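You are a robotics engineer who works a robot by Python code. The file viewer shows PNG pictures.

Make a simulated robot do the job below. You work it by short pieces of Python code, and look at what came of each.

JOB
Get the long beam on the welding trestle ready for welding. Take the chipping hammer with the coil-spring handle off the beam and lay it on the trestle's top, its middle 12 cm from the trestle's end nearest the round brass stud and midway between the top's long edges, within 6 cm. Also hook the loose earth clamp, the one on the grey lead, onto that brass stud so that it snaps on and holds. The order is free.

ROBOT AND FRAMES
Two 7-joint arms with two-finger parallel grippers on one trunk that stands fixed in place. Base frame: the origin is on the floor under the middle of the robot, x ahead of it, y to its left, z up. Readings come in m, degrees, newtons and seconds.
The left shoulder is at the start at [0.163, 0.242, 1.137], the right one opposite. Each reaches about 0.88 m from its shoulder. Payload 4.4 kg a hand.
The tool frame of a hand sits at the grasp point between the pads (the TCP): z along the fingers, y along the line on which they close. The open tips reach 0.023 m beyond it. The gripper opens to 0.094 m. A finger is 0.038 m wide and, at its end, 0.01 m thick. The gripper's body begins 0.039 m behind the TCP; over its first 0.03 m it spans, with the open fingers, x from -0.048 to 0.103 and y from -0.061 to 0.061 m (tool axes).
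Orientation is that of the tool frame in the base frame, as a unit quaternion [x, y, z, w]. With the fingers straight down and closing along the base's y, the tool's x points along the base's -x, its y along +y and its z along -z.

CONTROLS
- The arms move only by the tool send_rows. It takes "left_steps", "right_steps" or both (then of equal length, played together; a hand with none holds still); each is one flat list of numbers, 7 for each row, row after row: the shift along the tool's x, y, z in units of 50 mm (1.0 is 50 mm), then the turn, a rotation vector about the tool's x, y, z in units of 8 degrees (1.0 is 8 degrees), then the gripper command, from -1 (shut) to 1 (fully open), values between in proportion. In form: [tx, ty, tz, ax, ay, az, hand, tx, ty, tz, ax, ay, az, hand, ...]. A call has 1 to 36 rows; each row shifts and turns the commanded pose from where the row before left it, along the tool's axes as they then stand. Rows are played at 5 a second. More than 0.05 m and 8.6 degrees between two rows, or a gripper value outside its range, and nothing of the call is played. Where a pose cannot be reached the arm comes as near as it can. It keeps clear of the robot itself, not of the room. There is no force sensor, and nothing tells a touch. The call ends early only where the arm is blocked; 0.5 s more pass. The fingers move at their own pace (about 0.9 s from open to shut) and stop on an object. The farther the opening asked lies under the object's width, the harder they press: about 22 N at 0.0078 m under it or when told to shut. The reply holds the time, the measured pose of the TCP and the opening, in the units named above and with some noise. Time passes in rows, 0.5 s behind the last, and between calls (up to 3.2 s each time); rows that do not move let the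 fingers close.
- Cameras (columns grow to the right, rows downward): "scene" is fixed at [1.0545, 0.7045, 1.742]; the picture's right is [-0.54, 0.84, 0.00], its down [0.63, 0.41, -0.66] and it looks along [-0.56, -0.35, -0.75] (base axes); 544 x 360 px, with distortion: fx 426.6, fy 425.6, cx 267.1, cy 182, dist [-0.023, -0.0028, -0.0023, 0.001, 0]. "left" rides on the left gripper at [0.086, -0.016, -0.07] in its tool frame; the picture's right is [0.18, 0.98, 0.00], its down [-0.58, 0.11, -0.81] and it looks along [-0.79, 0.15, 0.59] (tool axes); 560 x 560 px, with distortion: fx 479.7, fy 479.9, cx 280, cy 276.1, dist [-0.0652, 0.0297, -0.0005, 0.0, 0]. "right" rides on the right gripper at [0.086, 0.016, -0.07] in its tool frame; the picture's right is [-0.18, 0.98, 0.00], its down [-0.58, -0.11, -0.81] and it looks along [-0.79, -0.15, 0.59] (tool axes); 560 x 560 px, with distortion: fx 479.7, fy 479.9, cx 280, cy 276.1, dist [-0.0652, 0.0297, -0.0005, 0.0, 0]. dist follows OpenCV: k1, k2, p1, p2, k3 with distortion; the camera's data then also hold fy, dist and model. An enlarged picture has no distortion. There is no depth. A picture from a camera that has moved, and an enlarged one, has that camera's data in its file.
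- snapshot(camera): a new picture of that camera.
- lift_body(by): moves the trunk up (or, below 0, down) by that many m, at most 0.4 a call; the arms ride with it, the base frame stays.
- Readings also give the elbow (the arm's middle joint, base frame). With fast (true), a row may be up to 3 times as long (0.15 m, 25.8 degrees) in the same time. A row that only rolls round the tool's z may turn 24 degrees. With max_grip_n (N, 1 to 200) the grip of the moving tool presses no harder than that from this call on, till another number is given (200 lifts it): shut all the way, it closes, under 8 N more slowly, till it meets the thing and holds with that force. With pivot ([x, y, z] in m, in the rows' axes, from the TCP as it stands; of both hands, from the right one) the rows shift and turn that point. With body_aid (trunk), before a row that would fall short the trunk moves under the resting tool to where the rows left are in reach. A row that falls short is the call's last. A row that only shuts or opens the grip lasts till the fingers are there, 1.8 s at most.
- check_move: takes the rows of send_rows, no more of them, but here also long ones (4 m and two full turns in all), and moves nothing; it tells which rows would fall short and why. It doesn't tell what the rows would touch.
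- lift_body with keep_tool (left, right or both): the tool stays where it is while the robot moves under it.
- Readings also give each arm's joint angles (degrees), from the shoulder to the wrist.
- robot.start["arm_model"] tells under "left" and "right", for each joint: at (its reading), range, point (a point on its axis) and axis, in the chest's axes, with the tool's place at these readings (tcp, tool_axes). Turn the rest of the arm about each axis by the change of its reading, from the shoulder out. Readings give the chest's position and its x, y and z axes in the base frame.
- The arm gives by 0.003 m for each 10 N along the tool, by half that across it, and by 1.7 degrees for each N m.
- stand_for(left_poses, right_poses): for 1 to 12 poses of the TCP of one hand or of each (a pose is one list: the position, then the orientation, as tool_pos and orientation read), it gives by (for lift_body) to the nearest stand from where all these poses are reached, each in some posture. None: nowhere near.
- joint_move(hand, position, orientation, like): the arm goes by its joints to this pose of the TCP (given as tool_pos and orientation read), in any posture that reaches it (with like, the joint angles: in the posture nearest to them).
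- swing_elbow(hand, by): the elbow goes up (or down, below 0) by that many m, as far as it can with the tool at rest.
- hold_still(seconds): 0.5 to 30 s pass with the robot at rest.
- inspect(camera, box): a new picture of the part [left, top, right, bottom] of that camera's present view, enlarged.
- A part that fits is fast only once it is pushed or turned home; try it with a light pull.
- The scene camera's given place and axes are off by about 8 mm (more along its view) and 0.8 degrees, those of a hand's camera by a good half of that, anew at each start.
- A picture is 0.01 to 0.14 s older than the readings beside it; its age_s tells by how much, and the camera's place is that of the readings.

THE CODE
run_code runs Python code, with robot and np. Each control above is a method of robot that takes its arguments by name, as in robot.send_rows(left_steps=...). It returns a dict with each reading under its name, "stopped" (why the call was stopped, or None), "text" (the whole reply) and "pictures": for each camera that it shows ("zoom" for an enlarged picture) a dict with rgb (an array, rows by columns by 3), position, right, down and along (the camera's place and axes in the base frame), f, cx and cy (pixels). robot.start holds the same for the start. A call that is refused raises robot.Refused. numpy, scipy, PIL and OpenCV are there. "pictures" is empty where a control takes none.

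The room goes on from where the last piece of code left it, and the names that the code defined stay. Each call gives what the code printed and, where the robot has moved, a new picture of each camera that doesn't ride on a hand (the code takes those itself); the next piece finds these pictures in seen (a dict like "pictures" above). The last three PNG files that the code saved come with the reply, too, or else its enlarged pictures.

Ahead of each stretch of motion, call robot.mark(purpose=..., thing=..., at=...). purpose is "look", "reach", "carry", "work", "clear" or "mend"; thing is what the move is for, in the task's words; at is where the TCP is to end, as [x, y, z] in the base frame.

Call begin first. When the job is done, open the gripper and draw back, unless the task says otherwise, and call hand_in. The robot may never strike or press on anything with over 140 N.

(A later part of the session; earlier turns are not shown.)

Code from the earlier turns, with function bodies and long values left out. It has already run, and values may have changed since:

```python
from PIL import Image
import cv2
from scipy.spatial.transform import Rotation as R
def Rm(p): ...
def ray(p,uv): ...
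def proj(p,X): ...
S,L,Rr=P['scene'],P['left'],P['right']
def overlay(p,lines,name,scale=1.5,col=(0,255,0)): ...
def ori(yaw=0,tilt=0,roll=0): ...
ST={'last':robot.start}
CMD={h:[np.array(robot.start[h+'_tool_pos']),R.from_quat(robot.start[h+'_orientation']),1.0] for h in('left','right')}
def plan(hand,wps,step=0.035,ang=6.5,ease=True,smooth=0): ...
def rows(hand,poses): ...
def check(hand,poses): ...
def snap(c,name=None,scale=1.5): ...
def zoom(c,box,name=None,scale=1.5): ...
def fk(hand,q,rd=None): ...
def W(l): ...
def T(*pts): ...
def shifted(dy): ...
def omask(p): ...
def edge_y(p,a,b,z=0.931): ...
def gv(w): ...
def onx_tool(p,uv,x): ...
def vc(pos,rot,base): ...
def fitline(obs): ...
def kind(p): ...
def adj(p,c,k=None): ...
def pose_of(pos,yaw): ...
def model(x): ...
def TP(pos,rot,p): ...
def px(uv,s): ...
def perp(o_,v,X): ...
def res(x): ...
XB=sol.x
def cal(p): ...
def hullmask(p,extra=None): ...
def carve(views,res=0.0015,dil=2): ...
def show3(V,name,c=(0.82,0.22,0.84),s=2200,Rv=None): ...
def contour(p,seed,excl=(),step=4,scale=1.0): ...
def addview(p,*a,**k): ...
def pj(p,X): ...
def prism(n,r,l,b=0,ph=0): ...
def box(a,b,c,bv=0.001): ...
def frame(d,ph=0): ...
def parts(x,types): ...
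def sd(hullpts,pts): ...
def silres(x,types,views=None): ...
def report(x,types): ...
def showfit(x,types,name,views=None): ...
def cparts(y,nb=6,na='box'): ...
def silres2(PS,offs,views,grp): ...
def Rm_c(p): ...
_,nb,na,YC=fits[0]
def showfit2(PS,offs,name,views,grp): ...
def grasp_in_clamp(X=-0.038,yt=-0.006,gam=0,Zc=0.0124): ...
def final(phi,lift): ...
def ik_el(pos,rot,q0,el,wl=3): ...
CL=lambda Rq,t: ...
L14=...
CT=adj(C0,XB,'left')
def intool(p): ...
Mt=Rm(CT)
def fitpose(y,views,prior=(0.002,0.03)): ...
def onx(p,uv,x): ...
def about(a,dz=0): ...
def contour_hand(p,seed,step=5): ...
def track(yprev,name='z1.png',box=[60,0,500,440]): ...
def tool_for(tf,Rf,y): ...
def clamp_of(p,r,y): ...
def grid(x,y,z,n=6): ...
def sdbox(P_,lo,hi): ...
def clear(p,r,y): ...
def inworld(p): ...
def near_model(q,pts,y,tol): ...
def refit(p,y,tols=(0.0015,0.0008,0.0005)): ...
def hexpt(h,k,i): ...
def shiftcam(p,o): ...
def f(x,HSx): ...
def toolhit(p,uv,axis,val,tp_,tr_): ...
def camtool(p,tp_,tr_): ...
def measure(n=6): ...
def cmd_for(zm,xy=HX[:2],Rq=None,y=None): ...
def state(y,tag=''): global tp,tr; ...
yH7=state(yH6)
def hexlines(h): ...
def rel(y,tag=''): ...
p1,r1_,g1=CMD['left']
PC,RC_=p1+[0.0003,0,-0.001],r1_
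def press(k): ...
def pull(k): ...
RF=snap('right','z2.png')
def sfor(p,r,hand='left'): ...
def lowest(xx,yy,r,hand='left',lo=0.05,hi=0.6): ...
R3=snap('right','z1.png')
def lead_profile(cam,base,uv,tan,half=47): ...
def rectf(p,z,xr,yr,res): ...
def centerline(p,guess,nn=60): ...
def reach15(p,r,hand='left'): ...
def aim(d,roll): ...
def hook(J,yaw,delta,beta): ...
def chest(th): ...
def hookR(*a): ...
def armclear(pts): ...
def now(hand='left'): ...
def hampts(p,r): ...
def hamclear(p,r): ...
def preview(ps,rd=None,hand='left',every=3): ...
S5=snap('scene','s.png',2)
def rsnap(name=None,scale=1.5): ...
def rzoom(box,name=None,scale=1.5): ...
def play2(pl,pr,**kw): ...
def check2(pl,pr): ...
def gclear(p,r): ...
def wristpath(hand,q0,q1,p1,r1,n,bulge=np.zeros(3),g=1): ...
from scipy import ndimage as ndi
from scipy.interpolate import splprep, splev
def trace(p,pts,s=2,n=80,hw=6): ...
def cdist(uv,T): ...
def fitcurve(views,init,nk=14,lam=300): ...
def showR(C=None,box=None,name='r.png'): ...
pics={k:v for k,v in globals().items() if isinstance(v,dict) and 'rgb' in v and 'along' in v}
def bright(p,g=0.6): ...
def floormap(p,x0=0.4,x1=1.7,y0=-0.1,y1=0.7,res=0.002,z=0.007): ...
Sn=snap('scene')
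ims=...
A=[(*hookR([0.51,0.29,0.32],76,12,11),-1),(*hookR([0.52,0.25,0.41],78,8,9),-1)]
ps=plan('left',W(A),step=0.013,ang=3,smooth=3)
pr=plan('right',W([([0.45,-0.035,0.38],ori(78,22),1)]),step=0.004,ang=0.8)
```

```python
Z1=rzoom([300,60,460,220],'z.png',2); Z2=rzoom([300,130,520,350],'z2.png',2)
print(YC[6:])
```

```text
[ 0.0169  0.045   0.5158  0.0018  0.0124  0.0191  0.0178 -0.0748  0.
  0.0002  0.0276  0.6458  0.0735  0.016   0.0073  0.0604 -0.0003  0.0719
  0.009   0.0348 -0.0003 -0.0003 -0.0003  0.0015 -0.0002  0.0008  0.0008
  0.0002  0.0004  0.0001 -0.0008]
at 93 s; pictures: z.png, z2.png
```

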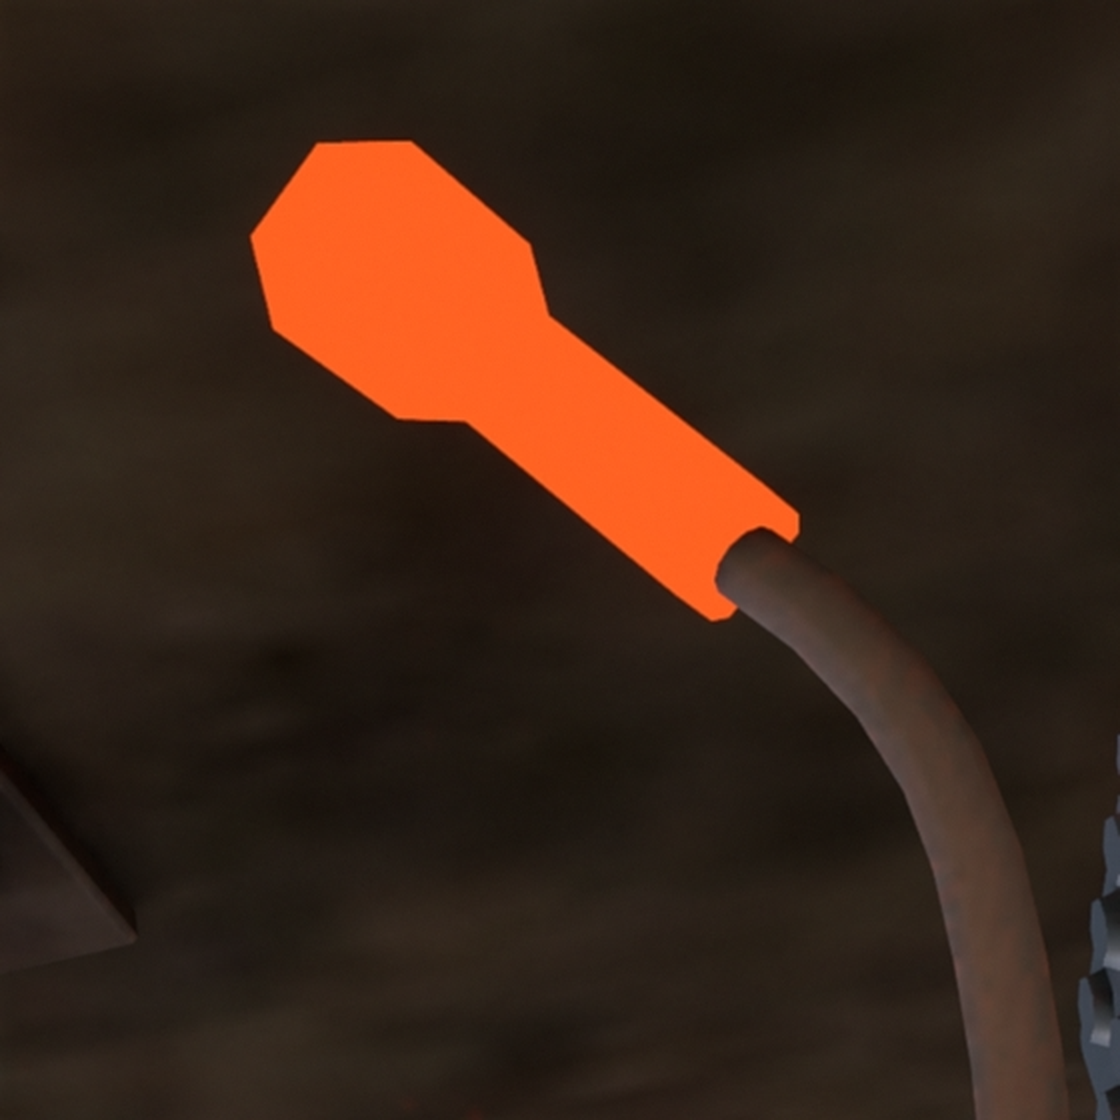

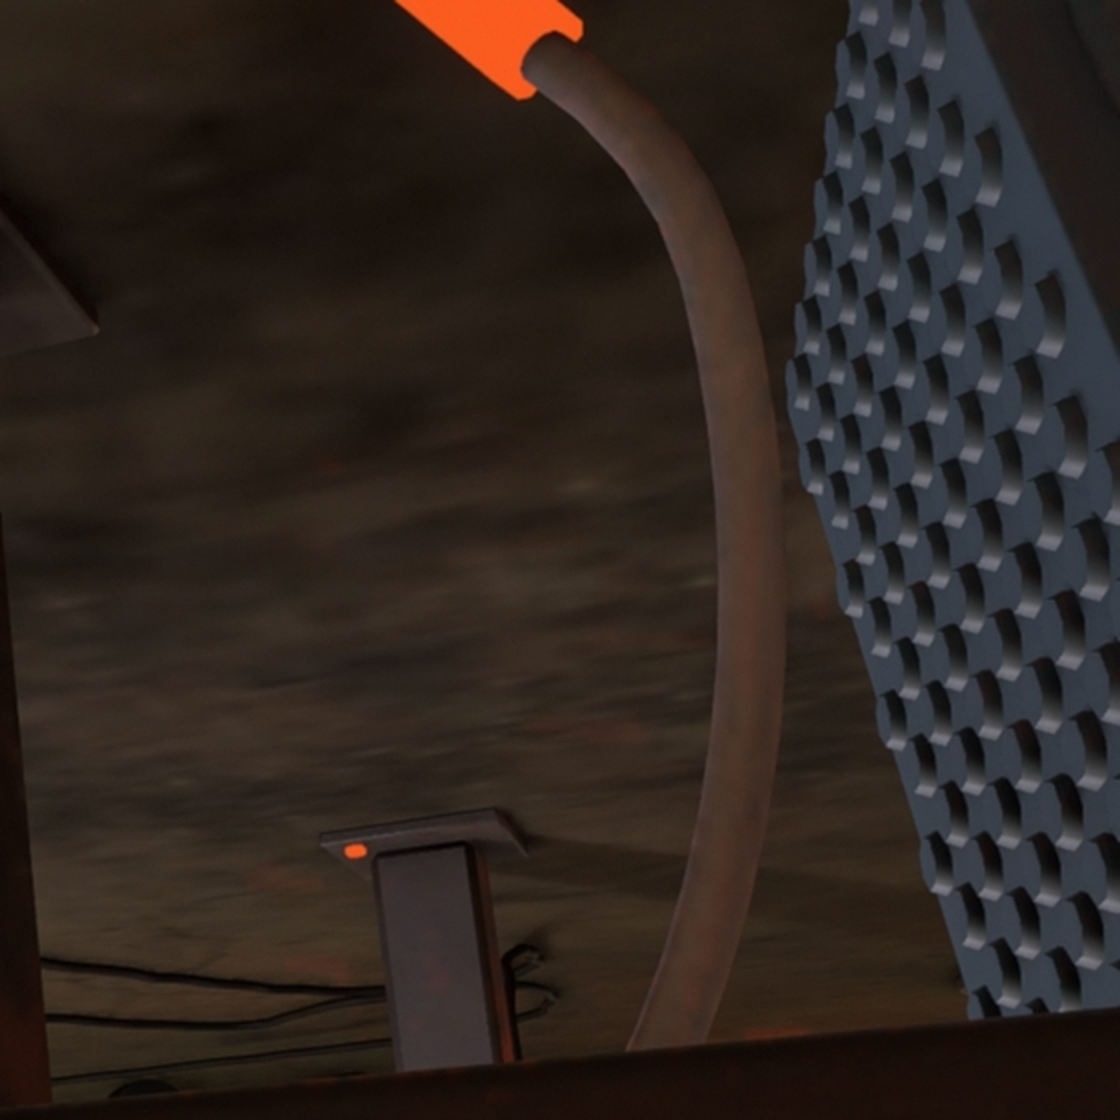

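```python
def fitfree(views,y0,n=3):
    y=y0.copy()
    for i in range(n): y,d,rms=fitpose(y,views,prior=(0.1,2))
    return y,rms
pts=contour(Z1,[(400,280)],excl=[[(700,570),(750,515),(810,545),(745,620)]],step=5,scale=2)
o,v=ray(Z1,px((400,280),2)); o2,v2=ray(Z1,px((755,565),2))
a=v-v2; a-=v*(a@v); a/=np.linalg.norm(a)
res=[]
for th in(30,45,60,-130,-150):
    Xd=a*np.cos(np.radians(th))+v*np.sin(np.radians(th)) if th>0 else a*np.cos(np.radians(40))-v*np.sin(np.radians(40))
    Zd=v-Xd*(v@Xd); Zd/=np.linalg.norm(Zd); Zd*=1 if th>0 else -1
    y=YC.copy(); y[:3]=o+v*0.41; y[3:6]=R.from_matrix(np.array([Xd,np.cross(Zd,Xd),Zd]).T).as_rotvec()
    y,rms=fitfree([(Z1,pts)],y); Rq=R.from_rotvec(y[3:6]); print(th,round(rms,2),y[:3],'X',Rq.apply([1,0,0]),'Z',Rq.apply([0,0,1]),'end',y[:3]+Rq.apply([-0.075,0,0.0124])); res.append((rms,y))
yA=min(res,key=lambda t:t[0])[1]
def drawclamp(p,y,name,scale=2,extra=()):
    from scipy.spatial import ConvexHull
    ls=[]
    for Vt in cparts(y):
        h=ConvexHull(proj(p,Vt)).vertices; ls.append(Vt[np.r_[h,h[0]]])
    overlay(p,ls+list(extra),name,scale)
drawclamp(Z1,yA,'z.png')
```

```text
30 0.29 [0.4818 0.329  0.0984] X [ 0.5773  0.0607 -0.8142] Z [-0.2538  0.9612 -0.1083] end [0.4353 0.3363 0.1581]
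45 0.29 [0.4818 0.329  0.0984] X [ 0.5773  0.0607 -0.8142] Z [-0.2538  0.9612 -0.1083] end [0.4353 0.3363 0.1581]
60 0.29 [0.4818 0.329  0.0984] X [ 0.5773  0.0607 -0.8142] Z [-0.2538  0.9612 -0.1083] end [0.4353 0.3363 0.1581]
-130 3.97 [0.4629 0.2346 0.1666] X [ 0.3773 -0.9125 -0.158 ] Z [-0.4878 -0.3408  0.8037] end [0.4286 0.2989 0.1884]
-150 3.97 [0.4629 0.2346 0.1666] X [ 0.3773 -0.9125 -0.158 ] Z [-0.4878 -0.3408  0.8037] end [0.4286 0.2989 0.1884]
at 93 s; pictures: z.png
```

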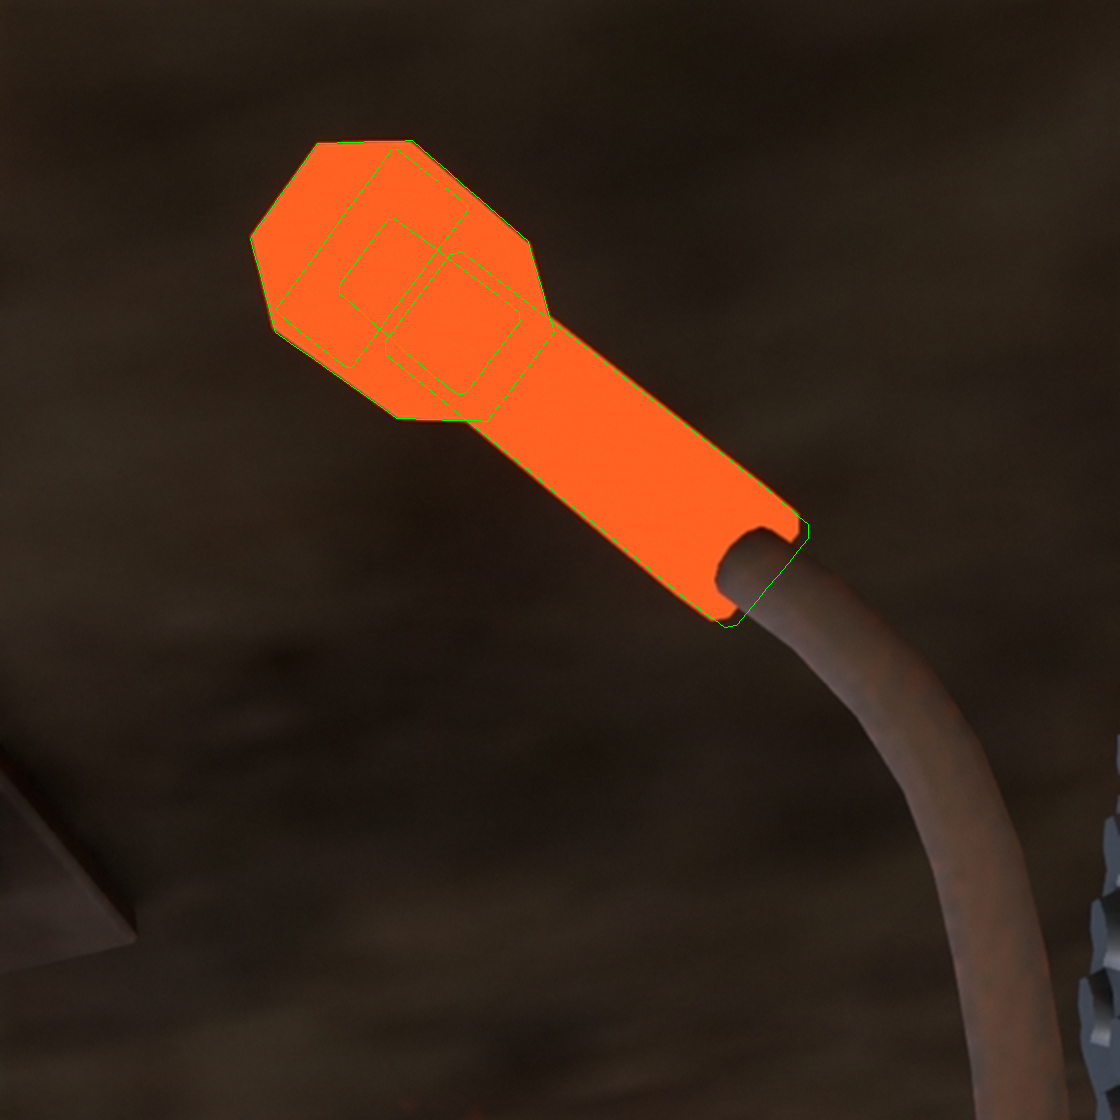

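```python
Image.fromarray(np.vstack([np.hstack([bright(pics[k],0.8) for k in row]) for row in(('L16','L17','L18'),('L19','L20','LF'))])).save('a.png')
zs=[k for k in pics if k.startswith('s2') or k in('f3','f1','s4')]; print(zs)
Image.fromarray(np.vstack([np.hstack([bright(pics[k],0.8) for k in row]) for row in(('s25s','s26'),('s27','f3'))])).resize((1632,1074)).save('b.png')
for k in('L16','L17','L18','L19','L20','LF'): print(k,pics[k]['position'],pics[k]['along'])
```

```text
['s4', 's26', 's26s', 's25s', 's27', 'f3', 'f1']
L16 [0.646  0.428  0.8616] [ 0.2515 -0.9593  0.1289]
L17 [0.6499 0.4264 0.8478] [ 0.2286 -0.96    0.162 ]
L18 [0.6501 0.4266 0.8459] [ 0.2278 -0.9589  0.169 ]
L19 [0.6504 0.4278 0.8471] [ 0.2309 -0.9595  0.1614]
L20 [0.6504 0.4274 0.8456] [ 0.2233 -0.9591  0.1739]
LF [0.582  0.4353 0.9361] [ 0.2262 -0.9598  0.1662]
at 93 s; pictures: a.png, b.png
```

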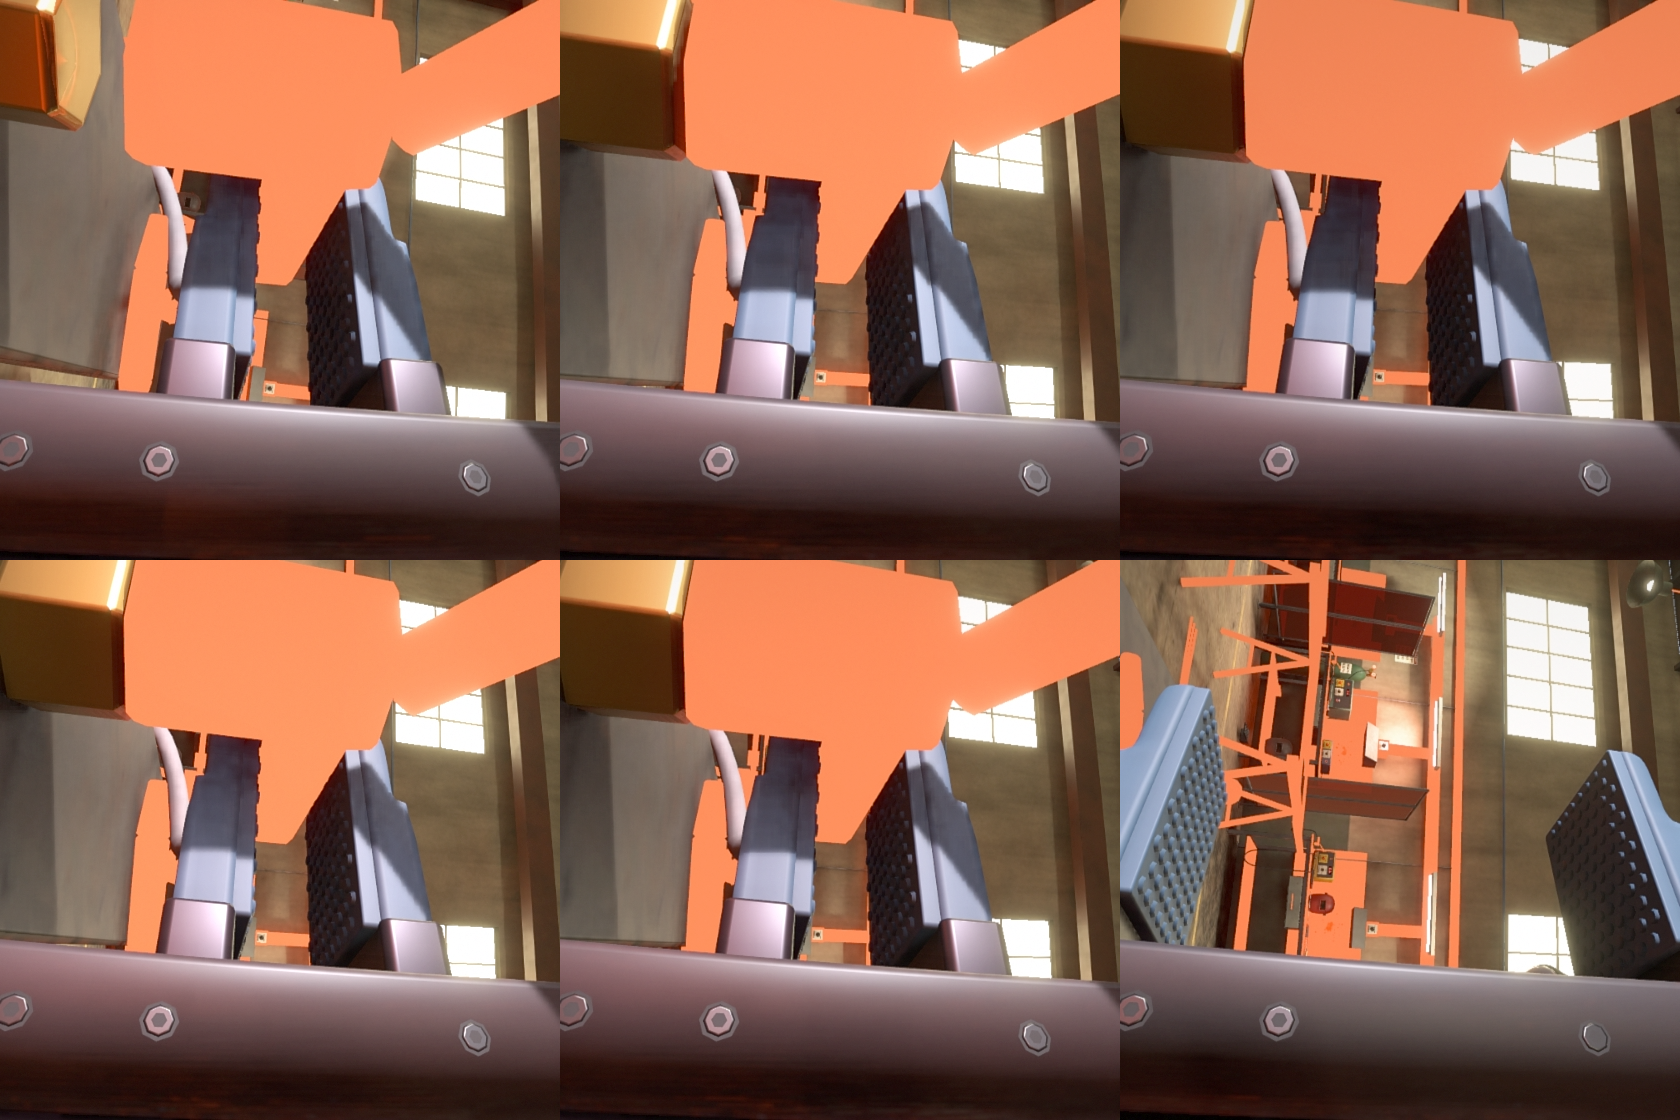

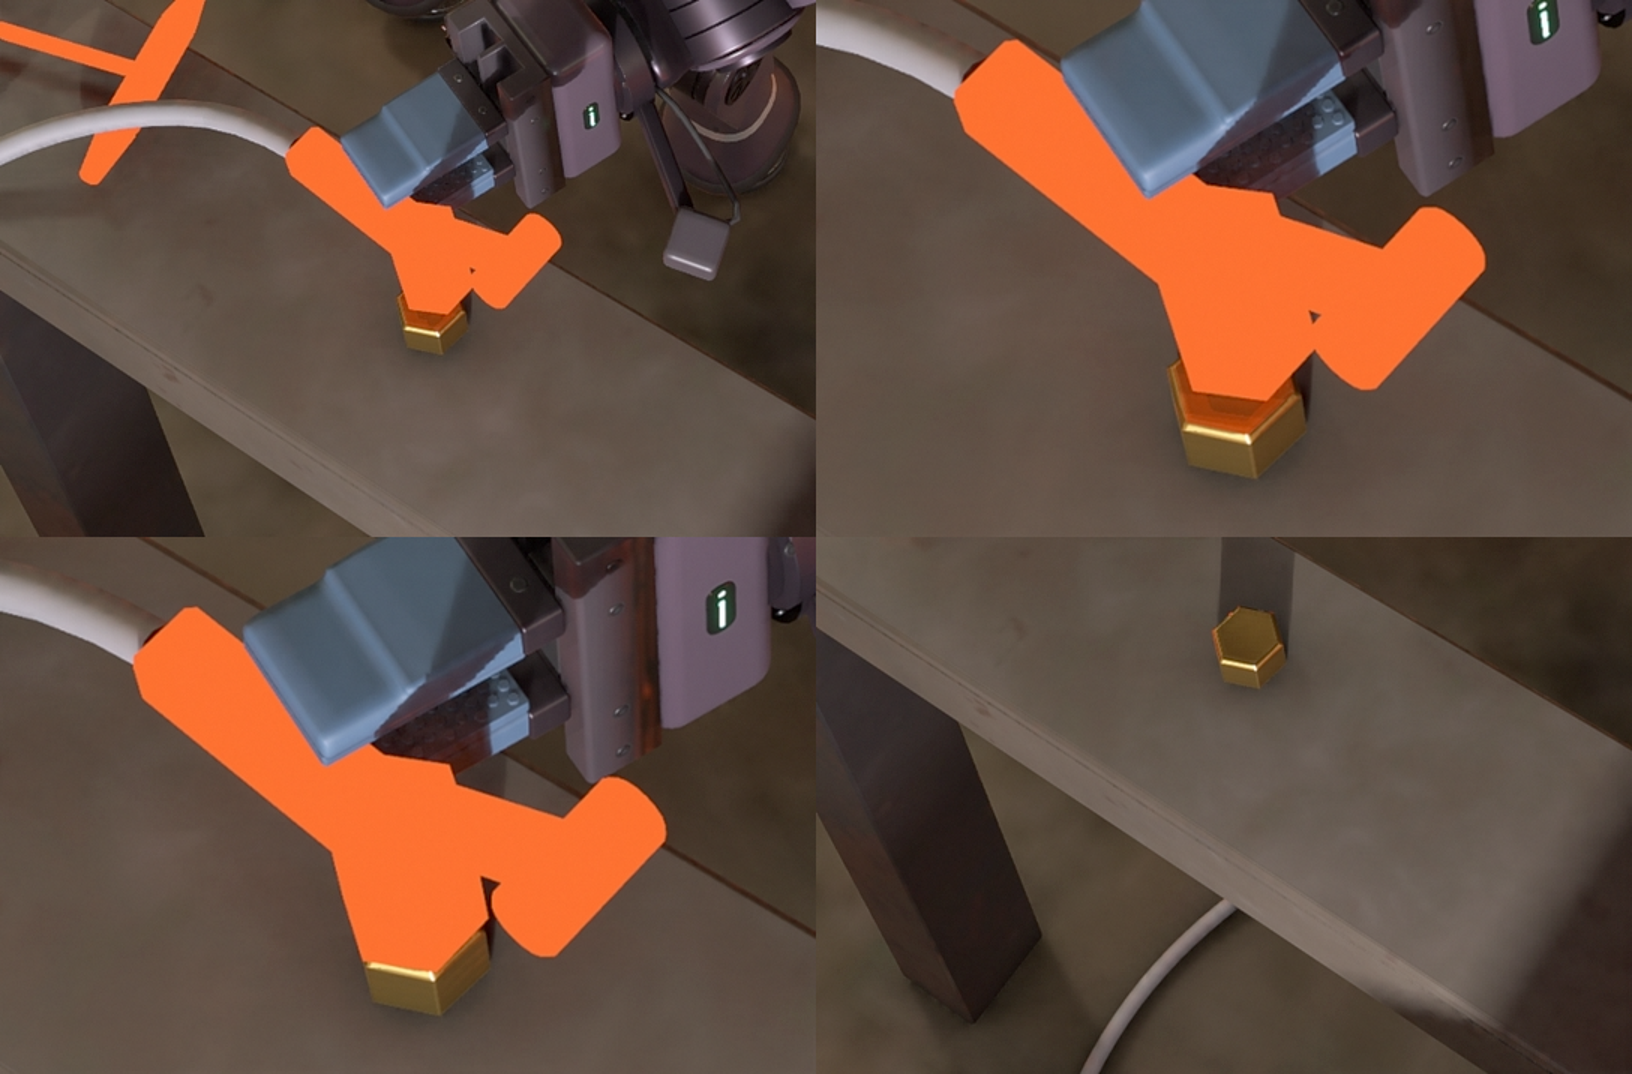

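```python
import linecache
Image.fromarray(np.hstack([cv2.resize(bright(pics[k],0.7)[0:200,60:170],None,fx=4,fy=4,interpolation=cv2.INTER_CUBIC) for k in('L17','L18','L19','L20')])).save('a.png')
Mt_=Mt
r17=R.from_matrix(Rm(pics['L17']).T@Mt)
for k in('L16','L17','L18','L19','L20','LF'):
    c=pics[k]; r=R.from_matrix(Rm(c).T@Mt); print(k,np.array(c['position'])-r.apply(CT['position']),np.degrees((r17.inv()*r).as_rotvec()))
print('PC',PC,'p1',p1)
for k in('yH6','yH7','yH8','yH9','yH10'):
    y=globals()[k]; print(k,y[:3]*1000,np.degrees((R.from_rotvec(y[3:6])*R.from_rotvec(yH7[3:6]).inv()).as_rotvec()))
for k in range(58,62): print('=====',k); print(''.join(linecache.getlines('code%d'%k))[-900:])
```

```text
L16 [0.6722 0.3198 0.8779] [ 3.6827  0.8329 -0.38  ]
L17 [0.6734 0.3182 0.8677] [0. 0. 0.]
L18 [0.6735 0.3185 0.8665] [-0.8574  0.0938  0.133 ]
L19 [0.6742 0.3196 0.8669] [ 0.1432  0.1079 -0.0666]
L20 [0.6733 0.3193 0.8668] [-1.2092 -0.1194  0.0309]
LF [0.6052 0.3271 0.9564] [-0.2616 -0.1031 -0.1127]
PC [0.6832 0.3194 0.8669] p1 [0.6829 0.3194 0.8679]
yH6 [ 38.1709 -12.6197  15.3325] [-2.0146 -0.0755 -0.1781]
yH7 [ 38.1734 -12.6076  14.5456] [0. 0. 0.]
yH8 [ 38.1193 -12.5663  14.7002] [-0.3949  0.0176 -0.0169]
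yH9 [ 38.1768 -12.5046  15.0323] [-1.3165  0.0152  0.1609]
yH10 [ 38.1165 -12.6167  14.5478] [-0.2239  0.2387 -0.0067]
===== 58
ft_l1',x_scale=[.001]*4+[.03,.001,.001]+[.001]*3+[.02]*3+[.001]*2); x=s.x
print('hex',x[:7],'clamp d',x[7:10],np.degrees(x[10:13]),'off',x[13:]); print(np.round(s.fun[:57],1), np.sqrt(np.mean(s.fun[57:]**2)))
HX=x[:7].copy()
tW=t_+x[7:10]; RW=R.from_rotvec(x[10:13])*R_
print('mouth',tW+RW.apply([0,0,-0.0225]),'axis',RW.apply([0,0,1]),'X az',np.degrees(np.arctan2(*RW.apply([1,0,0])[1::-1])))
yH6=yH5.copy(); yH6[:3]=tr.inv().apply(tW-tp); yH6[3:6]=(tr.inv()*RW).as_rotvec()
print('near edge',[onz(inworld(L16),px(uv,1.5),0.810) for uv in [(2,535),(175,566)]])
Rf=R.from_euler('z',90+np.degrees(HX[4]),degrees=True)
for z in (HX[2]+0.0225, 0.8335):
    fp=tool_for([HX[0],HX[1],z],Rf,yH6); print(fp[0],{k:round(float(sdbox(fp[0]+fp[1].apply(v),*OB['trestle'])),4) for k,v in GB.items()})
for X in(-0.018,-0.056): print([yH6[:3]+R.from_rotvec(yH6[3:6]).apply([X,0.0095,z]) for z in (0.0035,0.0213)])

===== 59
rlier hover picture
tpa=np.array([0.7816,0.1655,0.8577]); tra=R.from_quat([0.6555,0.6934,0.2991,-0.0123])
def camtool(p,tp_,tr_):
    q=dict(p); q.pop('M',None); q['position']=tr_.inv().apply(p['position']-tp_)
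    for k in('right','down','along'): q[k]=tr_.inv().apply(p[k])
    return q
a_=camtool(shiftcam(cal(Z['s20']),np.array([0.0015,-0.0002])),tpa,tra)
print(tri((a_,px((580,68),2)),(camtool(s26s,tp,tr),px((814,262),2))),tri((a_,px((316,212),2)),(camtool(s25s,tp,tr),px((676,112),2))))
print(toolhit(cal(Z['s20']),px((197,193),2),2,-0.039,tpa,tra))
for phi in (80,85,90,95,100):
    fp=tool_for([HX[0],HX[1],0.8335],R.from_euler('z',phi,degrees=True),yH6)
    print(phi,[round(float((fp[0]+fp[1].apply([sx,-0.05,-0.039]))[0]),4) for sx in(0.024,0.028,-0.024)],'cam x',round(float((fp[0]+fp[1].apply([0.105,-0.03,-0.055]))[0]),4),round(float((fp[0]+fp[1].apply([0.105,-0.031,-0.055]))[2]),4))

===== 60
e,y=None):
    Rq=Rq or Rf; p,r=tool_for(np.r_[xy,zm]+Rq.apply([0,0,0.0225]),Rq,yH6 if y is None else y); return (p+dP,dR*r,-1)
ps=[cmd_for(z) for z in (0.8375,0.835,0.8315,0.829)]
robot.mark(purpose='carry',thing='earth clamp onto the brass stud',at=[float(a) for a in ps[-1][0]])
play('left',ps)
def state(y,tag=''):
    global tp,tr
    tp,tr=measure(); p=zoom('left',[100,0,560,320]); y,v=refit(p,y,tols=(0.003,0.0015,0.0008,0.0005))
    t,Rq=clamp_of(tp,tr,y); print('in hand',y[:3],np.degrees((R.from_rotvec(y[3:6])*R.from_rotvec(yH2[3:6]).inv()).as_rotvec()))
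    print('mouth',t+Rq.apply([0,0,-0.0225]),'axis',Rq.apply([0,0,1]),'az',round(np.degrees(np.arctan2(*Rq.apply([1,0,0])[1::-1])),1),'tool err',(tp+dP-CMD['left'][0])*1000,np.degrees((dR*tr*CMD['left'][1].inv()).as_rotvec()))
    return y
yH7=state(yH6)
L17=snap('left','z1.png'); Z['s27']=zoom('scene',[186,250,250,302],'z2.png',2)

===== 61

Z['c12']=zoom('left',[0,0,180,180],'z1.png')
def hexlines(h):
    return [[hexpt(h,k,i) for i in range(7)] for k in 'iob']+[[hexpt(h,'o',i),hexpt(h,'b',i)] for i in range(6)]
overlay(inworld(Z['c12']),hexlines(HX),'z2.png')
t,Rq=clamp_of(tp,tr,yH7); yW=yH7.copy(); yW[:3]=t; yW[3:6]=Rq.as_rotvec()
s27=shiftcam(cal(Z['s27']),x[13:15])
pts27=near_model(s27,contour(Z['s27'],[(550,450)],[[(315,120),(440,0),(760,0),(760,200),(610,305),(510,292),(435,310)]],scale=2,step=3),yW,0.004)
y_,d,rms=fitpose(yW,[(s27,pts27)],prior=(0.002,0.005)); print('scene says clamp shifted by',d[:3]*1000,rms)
at 93 s; pictures: a.png
```

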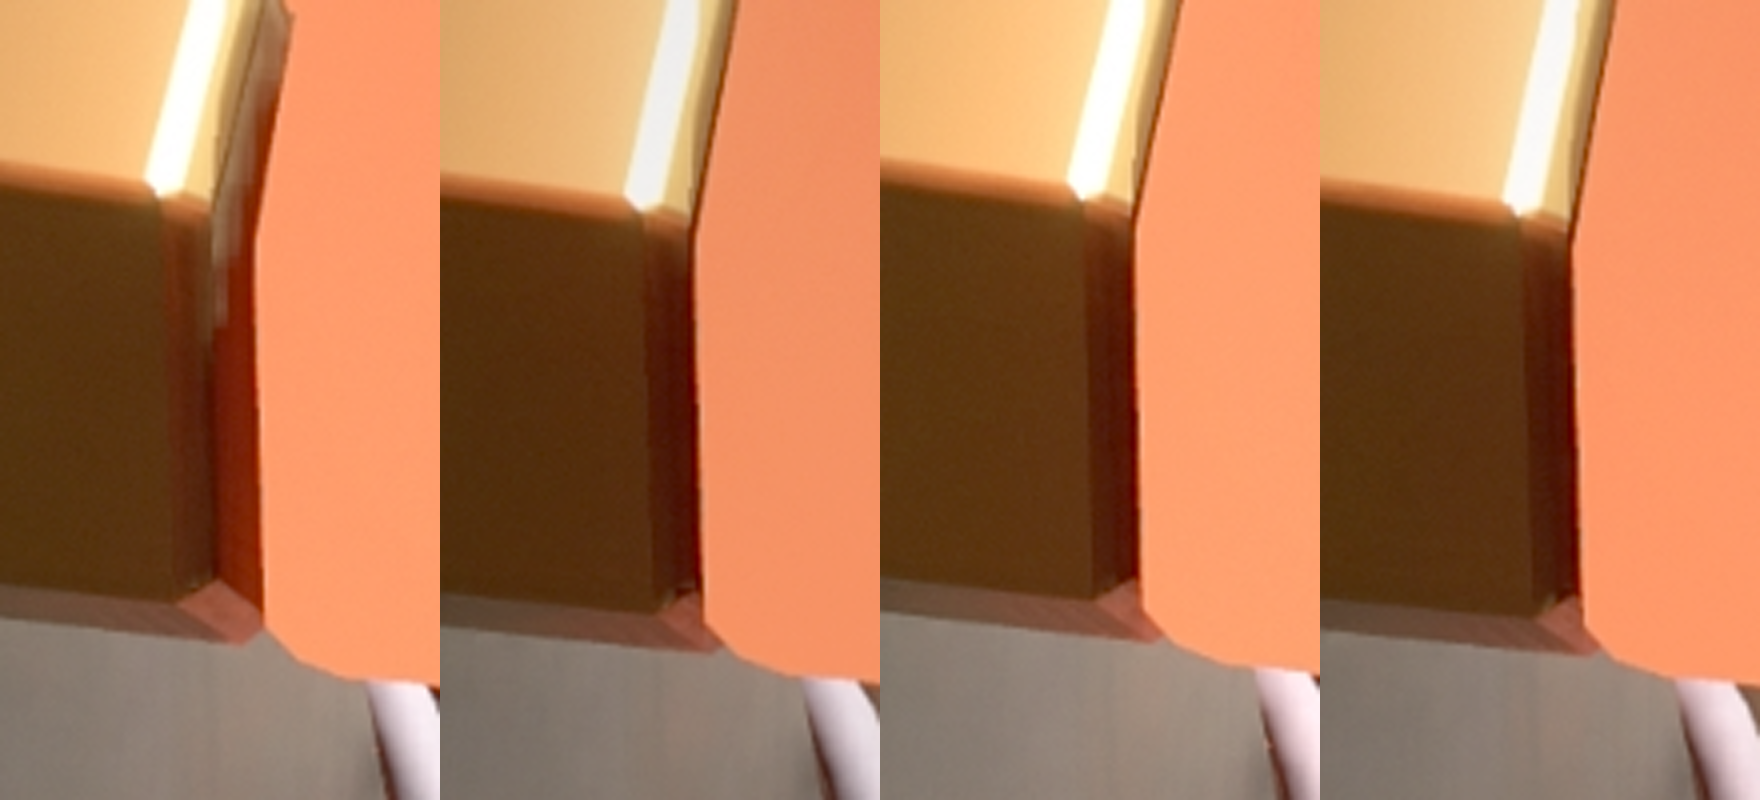

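```python
def widths(p,pts,s=2,hw=30,n=14):
    g=ndi.gaussian_filter(np.asarray(p['rgb']).astype(float).sum(2),1.0); P_=np.array([px(u,s) for u in pts])
    tck,_=splprep(P_.T,s=0,k=min(3,len(P_)-1)); u=np.linspace(0,1,n); c=np.array(splev(u,tck)).T; d=np.array(splev(u,tck,der=1)).T; d/=np.linalg.norm(d,axis=1)[:,None]; out=[]
    for a,t in zip(c,d):
        nn=t[::-1]*[1,-1]; o=np.arange(-hw,hw,0.25)
        v=np.mean([ndi.map_coordinates(g,(a+t*k+o[:,None]*nn).T[::-1],order=1) for k in range(-3,4)],0); dv=np.abs(np.gradient(v))
        m=len(o)//2; k=int(hw*1.3); i0=np.argmax(dv[:m-k]); i1=m+k+np.argmax(dv[m+k:])
        e0=ray(p,a+o[i0]*nn); e1=ray(p,a+o[i1]*nn); ang=np.arccos(np.clip(e0[1]@e1[1],-1,1)); v_=(e0[1]+e1[1]); out.append((e0[0],v_/np.linalg.norm(v_),ang))
    return out
w1=widths(Z2,[(565,75),(640,145),(700,240),(738,400),(752,580),(740,770),(705,930),(678,1020)],hw=24)
end=yA[:3]+R.from_rotvec(yA[3:6]).apply([-0.075,0,0.0124]); print(end,np.linalg.norm(end-w1[0][0]))
for o,v,a in w1: print(round(a,4),round(0.012/a,3),o+v*0.012/a)
```

```text
[0.4353 0.3363 0.1581] 0.5357283917087527
0.0196 0.613 [0.4369 0.4062 0.1253]
0.0229 0.524 [0.4229 0.3335 0.1779]
0.024 0.5 [0.4155 0.3185 0.2007]
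0.024 0.501 [0.4119 0.3252 0.2137]
0.0247 0.486 [0.4106 0.3171 0.233 ]
0.0301 0.399 [0.4092 0.2406 0.2767]
0.0251 0.478 [0.4112 0.3202 0.263 ]
0.0242 0.495 [0.413  0.3403 0.2721]
0.0252 0.476 [0.4149 0.3256 0.2914]
0.0259 0.464 [0.4179 0.3178 0.3077]
0.0259 0.463 [0.4219 0.3197 0.3213]
0.0259 0.462 [0.4266 0.3213 0.3345]
0.0262 0.459 [0.4319 0.3195 0.348 ]
0.0267 0.449 [0.4376 0.3109 0.3617]
at 93 s; pictures: none, as the robot has not moved
```

```python
for G,yw,tl in(([0.413,0.23,0.30],70,65),([0.413,0.23,0.28],70,60),([0.413,0.22,0.29],65,65)):
    pr=plan('right',W([([0.365,0.04,0.335],ori(68,36),1),(G,ori(yw,tl),1)])); check('right',pr); preview(pr,hand='right',every=100)
A=[(*hookR([0.525,0.16,0.445],82,8,9),-1)]
ps=plan('left',W(A),step=0.008,ang=3); preview(ps,every=6)
pr=plan('right',W([([0.375,0.02,0.335],ori(68,34),1)]),step=0.0095,ang=3); print(len(ps),len(pr))
check2(ps,pr); print(gclear(*ps[-1][:2]))
robot.mark(purpose='mend',thing='grey lead of the fallen earth clamp',at=[float(v) for v in ps[-1][0]])
play2(ps,pr); now('left')
R12=showR(None)
```

```text
right hand would fall short: row 4, 5 (row 4: the arm would meet the robot's body; short by 0.006 m and 1.0 degrees; no clear posture reaches the last pose from here; it does with the tool turned by [-28.0, 10.0, 0.0] degrees about the base axes; with body_aid the robot looks for a place from which the rows are in reach)
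[ 0.4426 -0.0285  0.3761] [ 50.  36. -56. 103.  19. -55. -10.] 0.0 [ 0.3027 -0.3969  0.6299] (0.164, 'leg0', 2) 
[0.413 0.23  0.3  ] [ 55.  -3. -54.  42.   1.  13.  -3.] 0.0 [ 0.2816 -0.1473  0.6064] (0.235, 'leg0', 2) 
right hand would fall short: row 4, 5 (row 4: the arm would meet the robot's body; short by 0.008 m and 1.0 degrees; no clear posture reaches the last pose from here; with body_aid the robot looks for a place from which the rows are in reach)
[ 0.4425 -0.0284  0.376 ] [ 50.  36. -56. 103.  19. -54. -10.] 0.0 [ 0.3026 -0.3968  0.6299] (0.164, 'leg0', 2) 
[0.413 0.23  0.28 ] [ 57.  -6. -53.  36.   0.  11.  -3.] 0.0 [ 0.2883 -0.129   0.612 ] (0.235, 'leg0', 1) 
right hand would fall short: row 4, 5, 8 (row 4: the arm would meet the robot's body; short by 0.01 m and 1.0 degrees; no clear posture reaches the last pose from here; with body_aid the robot looks for a place from which the rows are in reach)
[ 0.442  -0.0279  0.3758] [ 50.  36. -56. 103.  18. -54. -10.] 0.0 [ 0.3019 -0.3965  0.6297] (0.165, 'leg0', 2) 
[0.413 0.22  0.29 ] [ 52.  -6. -46.  39.  -4.  16.  -6.] 0.0 [ 0.2627 -0.1368  0.6088] (0.238, 'leg0', 2) 
[0.5447 0.2279 0.5885] [ 37.  45.  -3. 101. 120. -82. -87.] 0.0 [0.2558 0.4827 0.68  ] (0.097, 'top', 1) (0.112, 'top')
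[0.5477 0.1862 0.6051] [ 38.  43.  -5. 107. 117. -76. -82.] 0.0 [0.2589 0.4705 0.6704] (0.084, 'top', 1) (0.099, 'top')
[0.5507 0.1445 0.6216] [ 40.  41.  -8. 111. 113. -71. -76.] 0.0 [0.2659 0.4562 0.6602] (0.071, 'top', 1) (0.088, 'top')
[0.5509 0.1421 0.6226] [ 40.  41.  -8. 111. 113. -70. -76.] 0.0 [0.2665 0.4553 0.6596] (0.07, 'top', 1) (0.088, 'top')
14 13
right hand would fall short: row 11, 12 (row 11: the arm would meet the robot's body; short by 0.009 m and 1.0 degrees; no clear posture reaches the last pose from here; it does with the tool turned by [-7.0, 12.0, 6.0] degrees about the base axes; with body_aid the robot looks for a place from which the rows are in reach)
(0.081, 'leg0')
left stopped: None pos [0.5479 0.1567 0.6161] err [-0.003   0.0146 -0.0065] ang 0.71 w 0.0295 j [39.0, 41.8, -7.0, 110.1, 113.7, -71.9, -77.5] elbow [0.2639, 0.4615, 0.6634]
right stopped: None pos [0.3877 0.0108 0.3431] err [ 0.0127 -0.0092  0.0081] ang 2.54 w 0.0939 j [64.6, 36.5, -86.4, 96.6, -6.0, -40.9, 40.2] elbow [0.3823, -0.3745, 0.64]
left arm clearance (0.075, 'top', 1) wrist [0.5755 0.3134 0.6393] shoulder [0.2557 0.2426 0.9694]
at 97 s; pictures: scene, r.png
```

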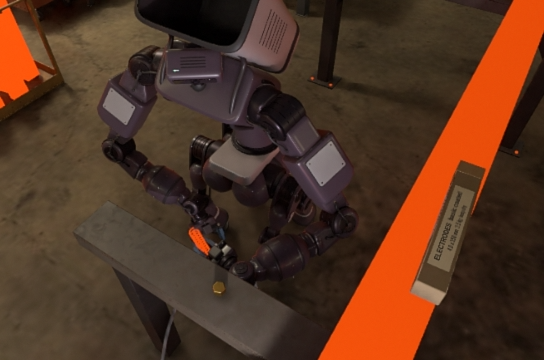

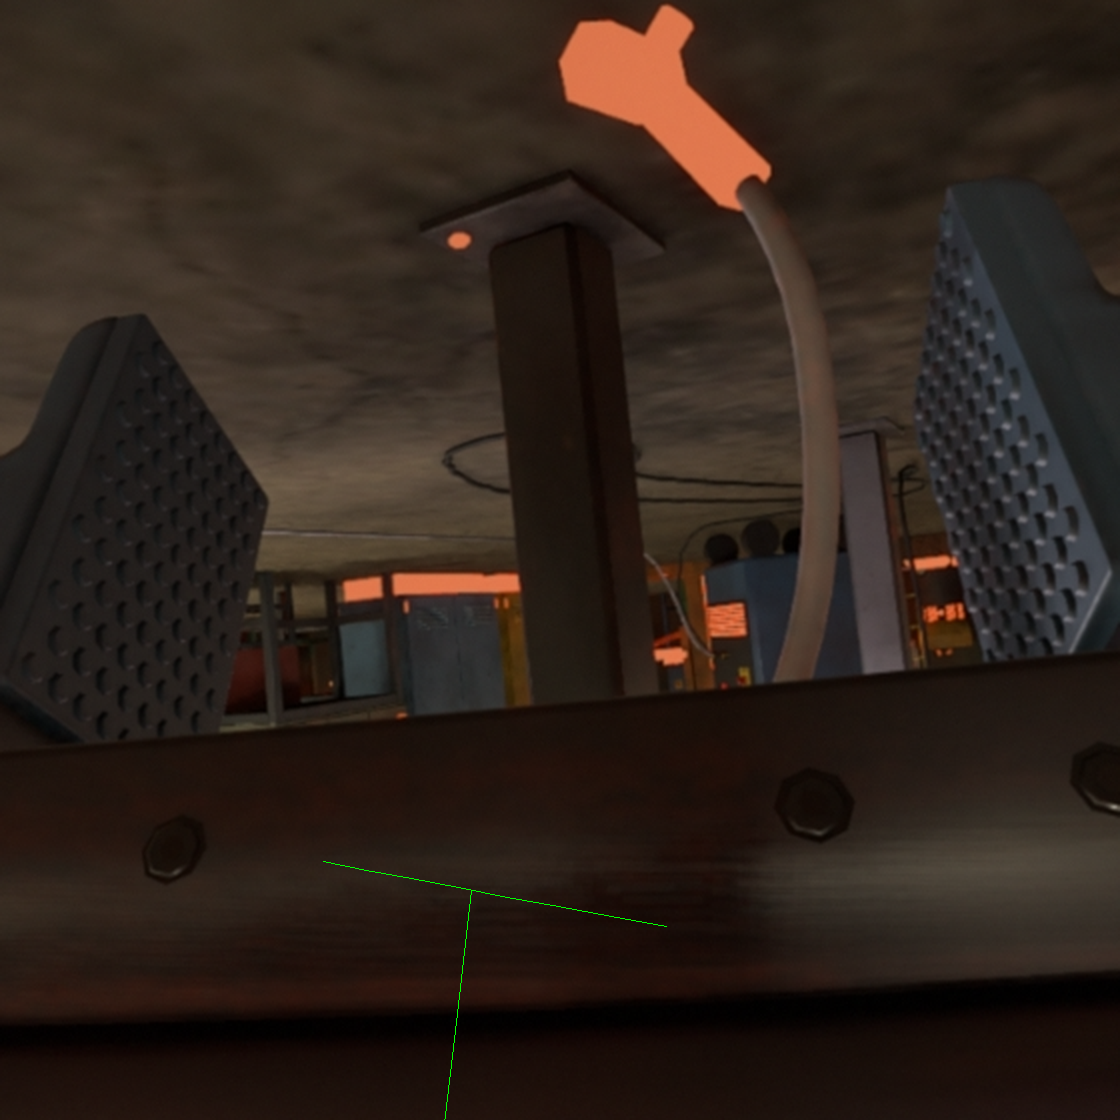

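```python
print(ST['last']['text'])
def resync(hands=('left','right')):
    r=ST['last']
    for h in hands: CMD[h]=[np.array(r[h+'_tool_pos']),R.from_quat(r[h+'_orientation']),CMD[h][2]]
resync()
Z1=rzoom([260,0,420,160],'z.png',2); Z2=rzoom([280,90,540,350],'z2.png',2)
m=omask(Z1); lab,n=ndi.label(m); k=np.argmax(ndi.sum(m,lab,range(1,n+1)))+1; cy,cx=ndi.center_of_mass(lab==k)
pts=contour(Z1,[(cx,cy)],step=5)
y=yA.copy(); y[:3]+=[0.005,-0.075,0.028]
uv=proj(Z1,y[:3])[0]; print(uv,cx,cy)
y,rms=fitfree([(Z1,pts)],y); pts=near_model(Z1,pts,y,0.0015); yB,rms=fitfree([(Z1,pts)],y); Rq=R.from_rotvec(yB[3:6]); print(round(rms,2),yB[:3],'X',Rq.apply([1,0,0]),'Z',Rq.apply([0,0,1]),'end',yB[:3]+Rq.apply([-0.075,0,0.0124]))
drawclamp(Z1,yB,'z.png')
```

```text
clock: 96.7
left_tool_pos: [0.5479, 0.1567, 0.6161]
left_orientation: [0.537, 0.533, -0.532, 0.379]
left_gripper_width: 0.0295
left_joint angles: [39.0, 41.8, -7.0, 110.1, 113.7, -71.9, -77.5]
left_elbow: [0.2639, 0.4615, 0.6634]
right_tool_pos: [0.3877, 0.0108, 0.3431]
right_orientation: [-0.548, 0.79, 0.155, 0.227]
right_gripper_width: 0.0939
right_joint angles: [64.6, 36.5, -86.4, 96.6, -6.0, -40.9, 40.2]
right_elbow: [0.3823, -0.3745, 0.64]
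right hand out of reach, approached as far as the arm can: row 11 (row 11: the arm would meet the robot's body; short by 0.008 m and 1.0 degrees)
left joints allow a turn about the tool's z of: [100.0, -280.0]
right joints allow a turn about the tool's z of: [0.0, -230.0]
trunk travel left (down, up): [0.0, 0.388]
chest position: [0.2306, -0.0007, 0.9925]
chest axes: [[0.6378, -0.0001, -0.7702], [0.0, 1.0, -0.0001], [0.7702, 0.0001, 0.6378]]
[111.8226 116.6129] 240.7283849918434 207.04459624796084
0.28 [0.4765 0.2708 0.1354] X [ 0.5534  0.1391 -0.8212] Z [-0.3026  0.9522 -0.0426] end [0.4313 0.2722 0.1965]
at 98 s; pictures: z2.png, z.png
```

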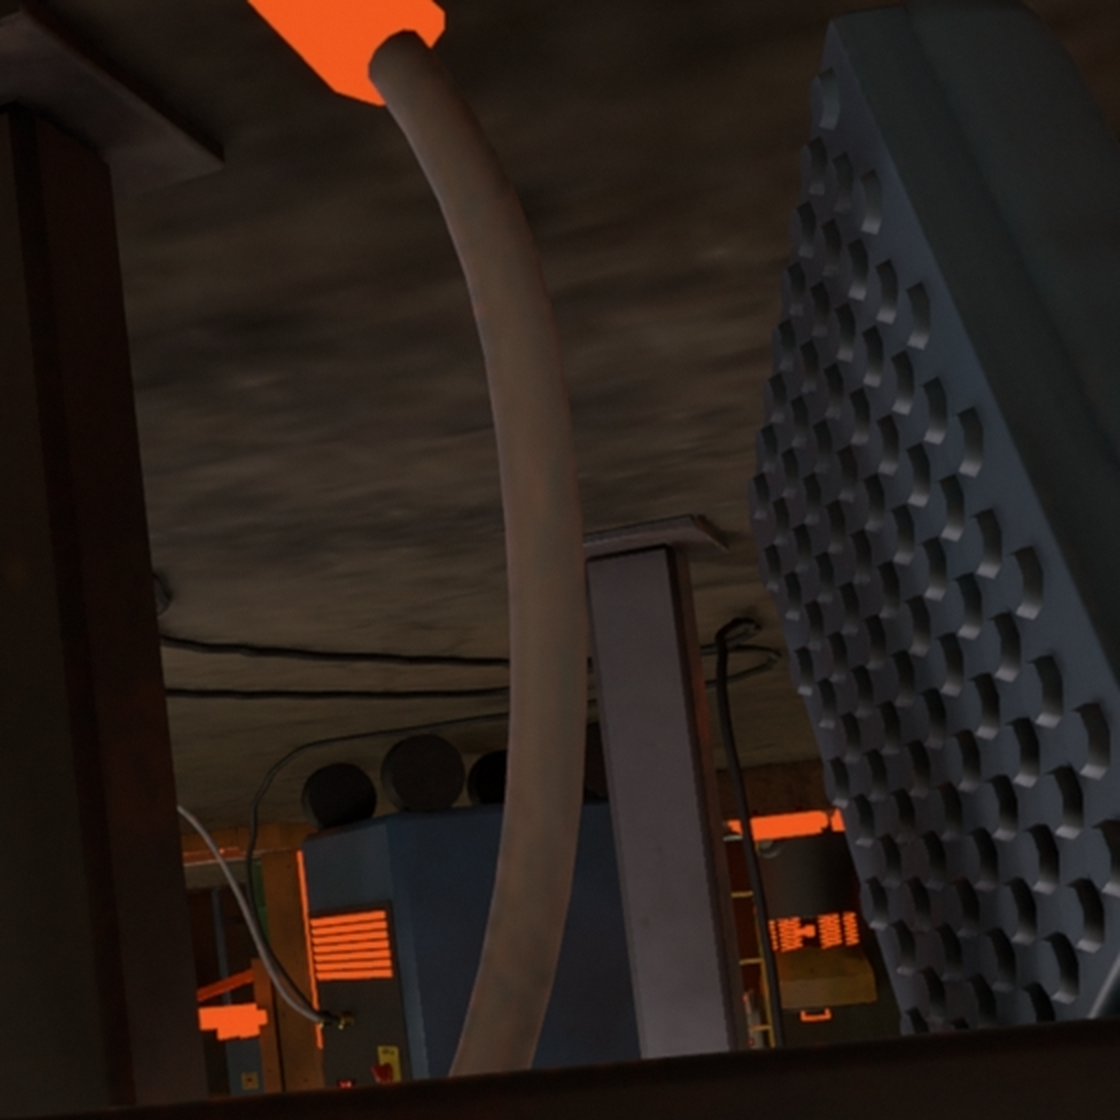

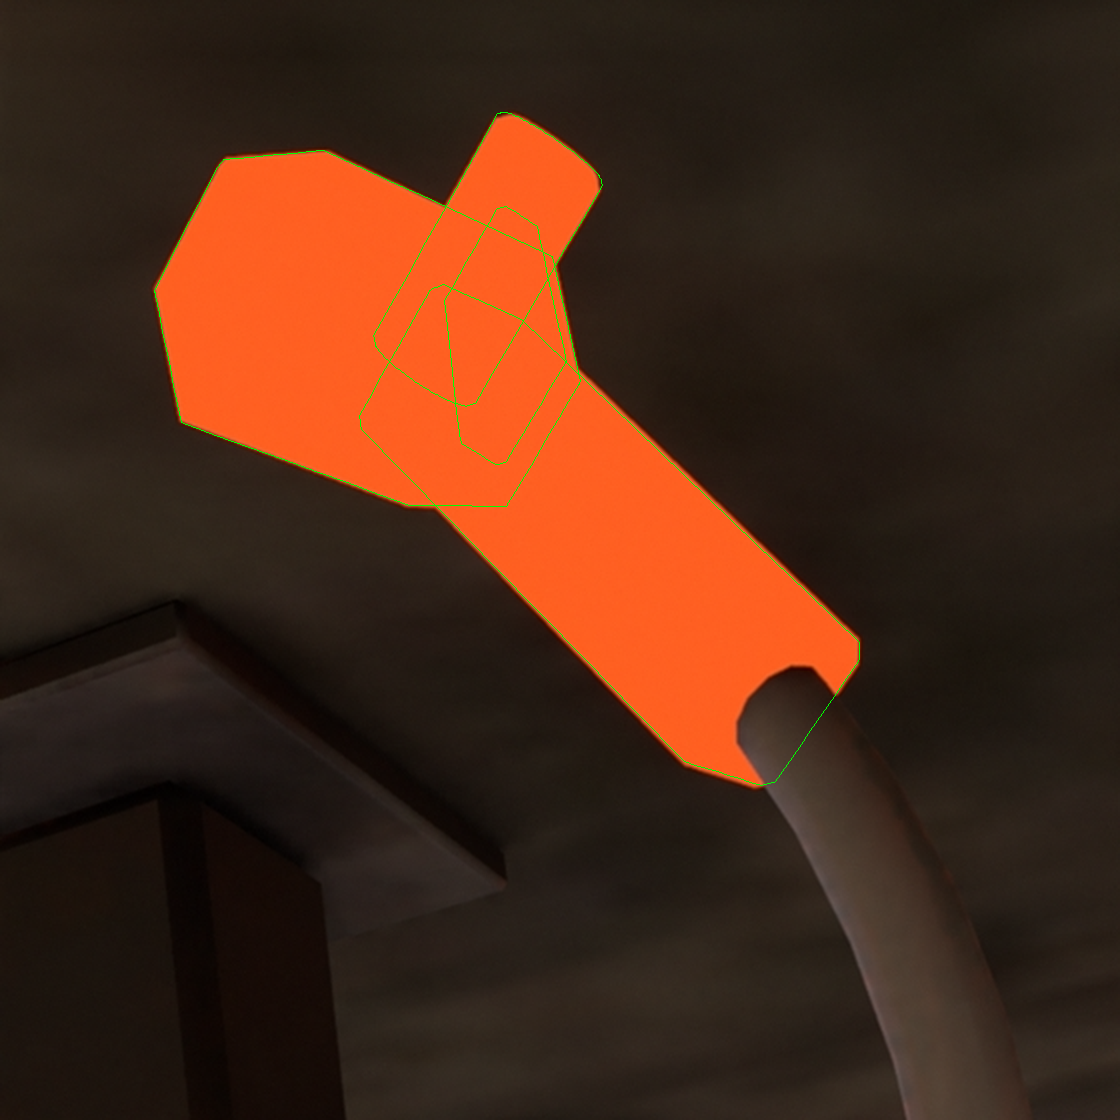

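```python
w2=widths(Z2,[(412,75),(470,190),(515,330),(540,500),(548,680),(535,870),(497,1045)],hw=27)
SP=np.array([o+v*0.012/a for o,v,a in w2]); print(SP)
for G in([0.41,0.26,0.31],[0.41,0.26,0.33],[0.41,0.23,0.30],[0.41,0.23,0.32]):
  for yw,tl in((80,60),(80,70),(90,65)):
    rg=ori(yw,tl); pre=np.array(G)-rg.apply([0,0,0.09])
    pr=plan('right',W([(pre,rg,1),(G,rg,1)]),step=0.025); print(G,yw,tl,robot.check_move(right_steps=rows('right',pr))['text'][:130])
```

```text
[[0.4555 0.3624 0.1619]
 [0.4355 0.3146 0.1986]
 [0.4119 0.2433 0.24  ]
 [0.4155 0.267  0.2457]
 [0.4125 0.2601 0.2615]
 [0.4104 0.2536 0.2765]
 [0.408  0.2433 0.2917]
 [0.4034 0.2219 0.3078]
 [0.4107 0.246  0.3164]
 [0.4108 0.2397 0.3294]
 [0.4141 0.2437 0.3413]
 [0.4165 0.2411 0.3534]
 [0.4206 0.2425 0.3653]
 [0.4249 0.2415 0.377 ]]
[0.41, 0.26, 0.31] 80 60 every row is in reach
[0.41, 0.26, 0.31] 80 70 every row is in reach
[0.41, 0.26, 0.31] 90 65 every row is in reach
[0.41, 0.26, 0.33] 80 60 every row is in reach
[0.41, 0.26, 0.33] 80 70 every row is in reach
[0.41, 0.26, 0.33] 90 65 every row is in reach
[0.41, 0.23, 0.3] 80 60 every row is in reach
[0.41, 0.23, 0.3] 80 70 every row is in reach
[0.41, 0.23, 0.3] 90 65 every row is in reach
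[0.41, 0.23, 0.32] 80 60 every row is in reach
[0.41, 0.23, 0.32] 80 70 every row is in reach
[0.41, 0.23, 0.32] 90 65 every row is in reach
at 98 s; pictures: scene
```

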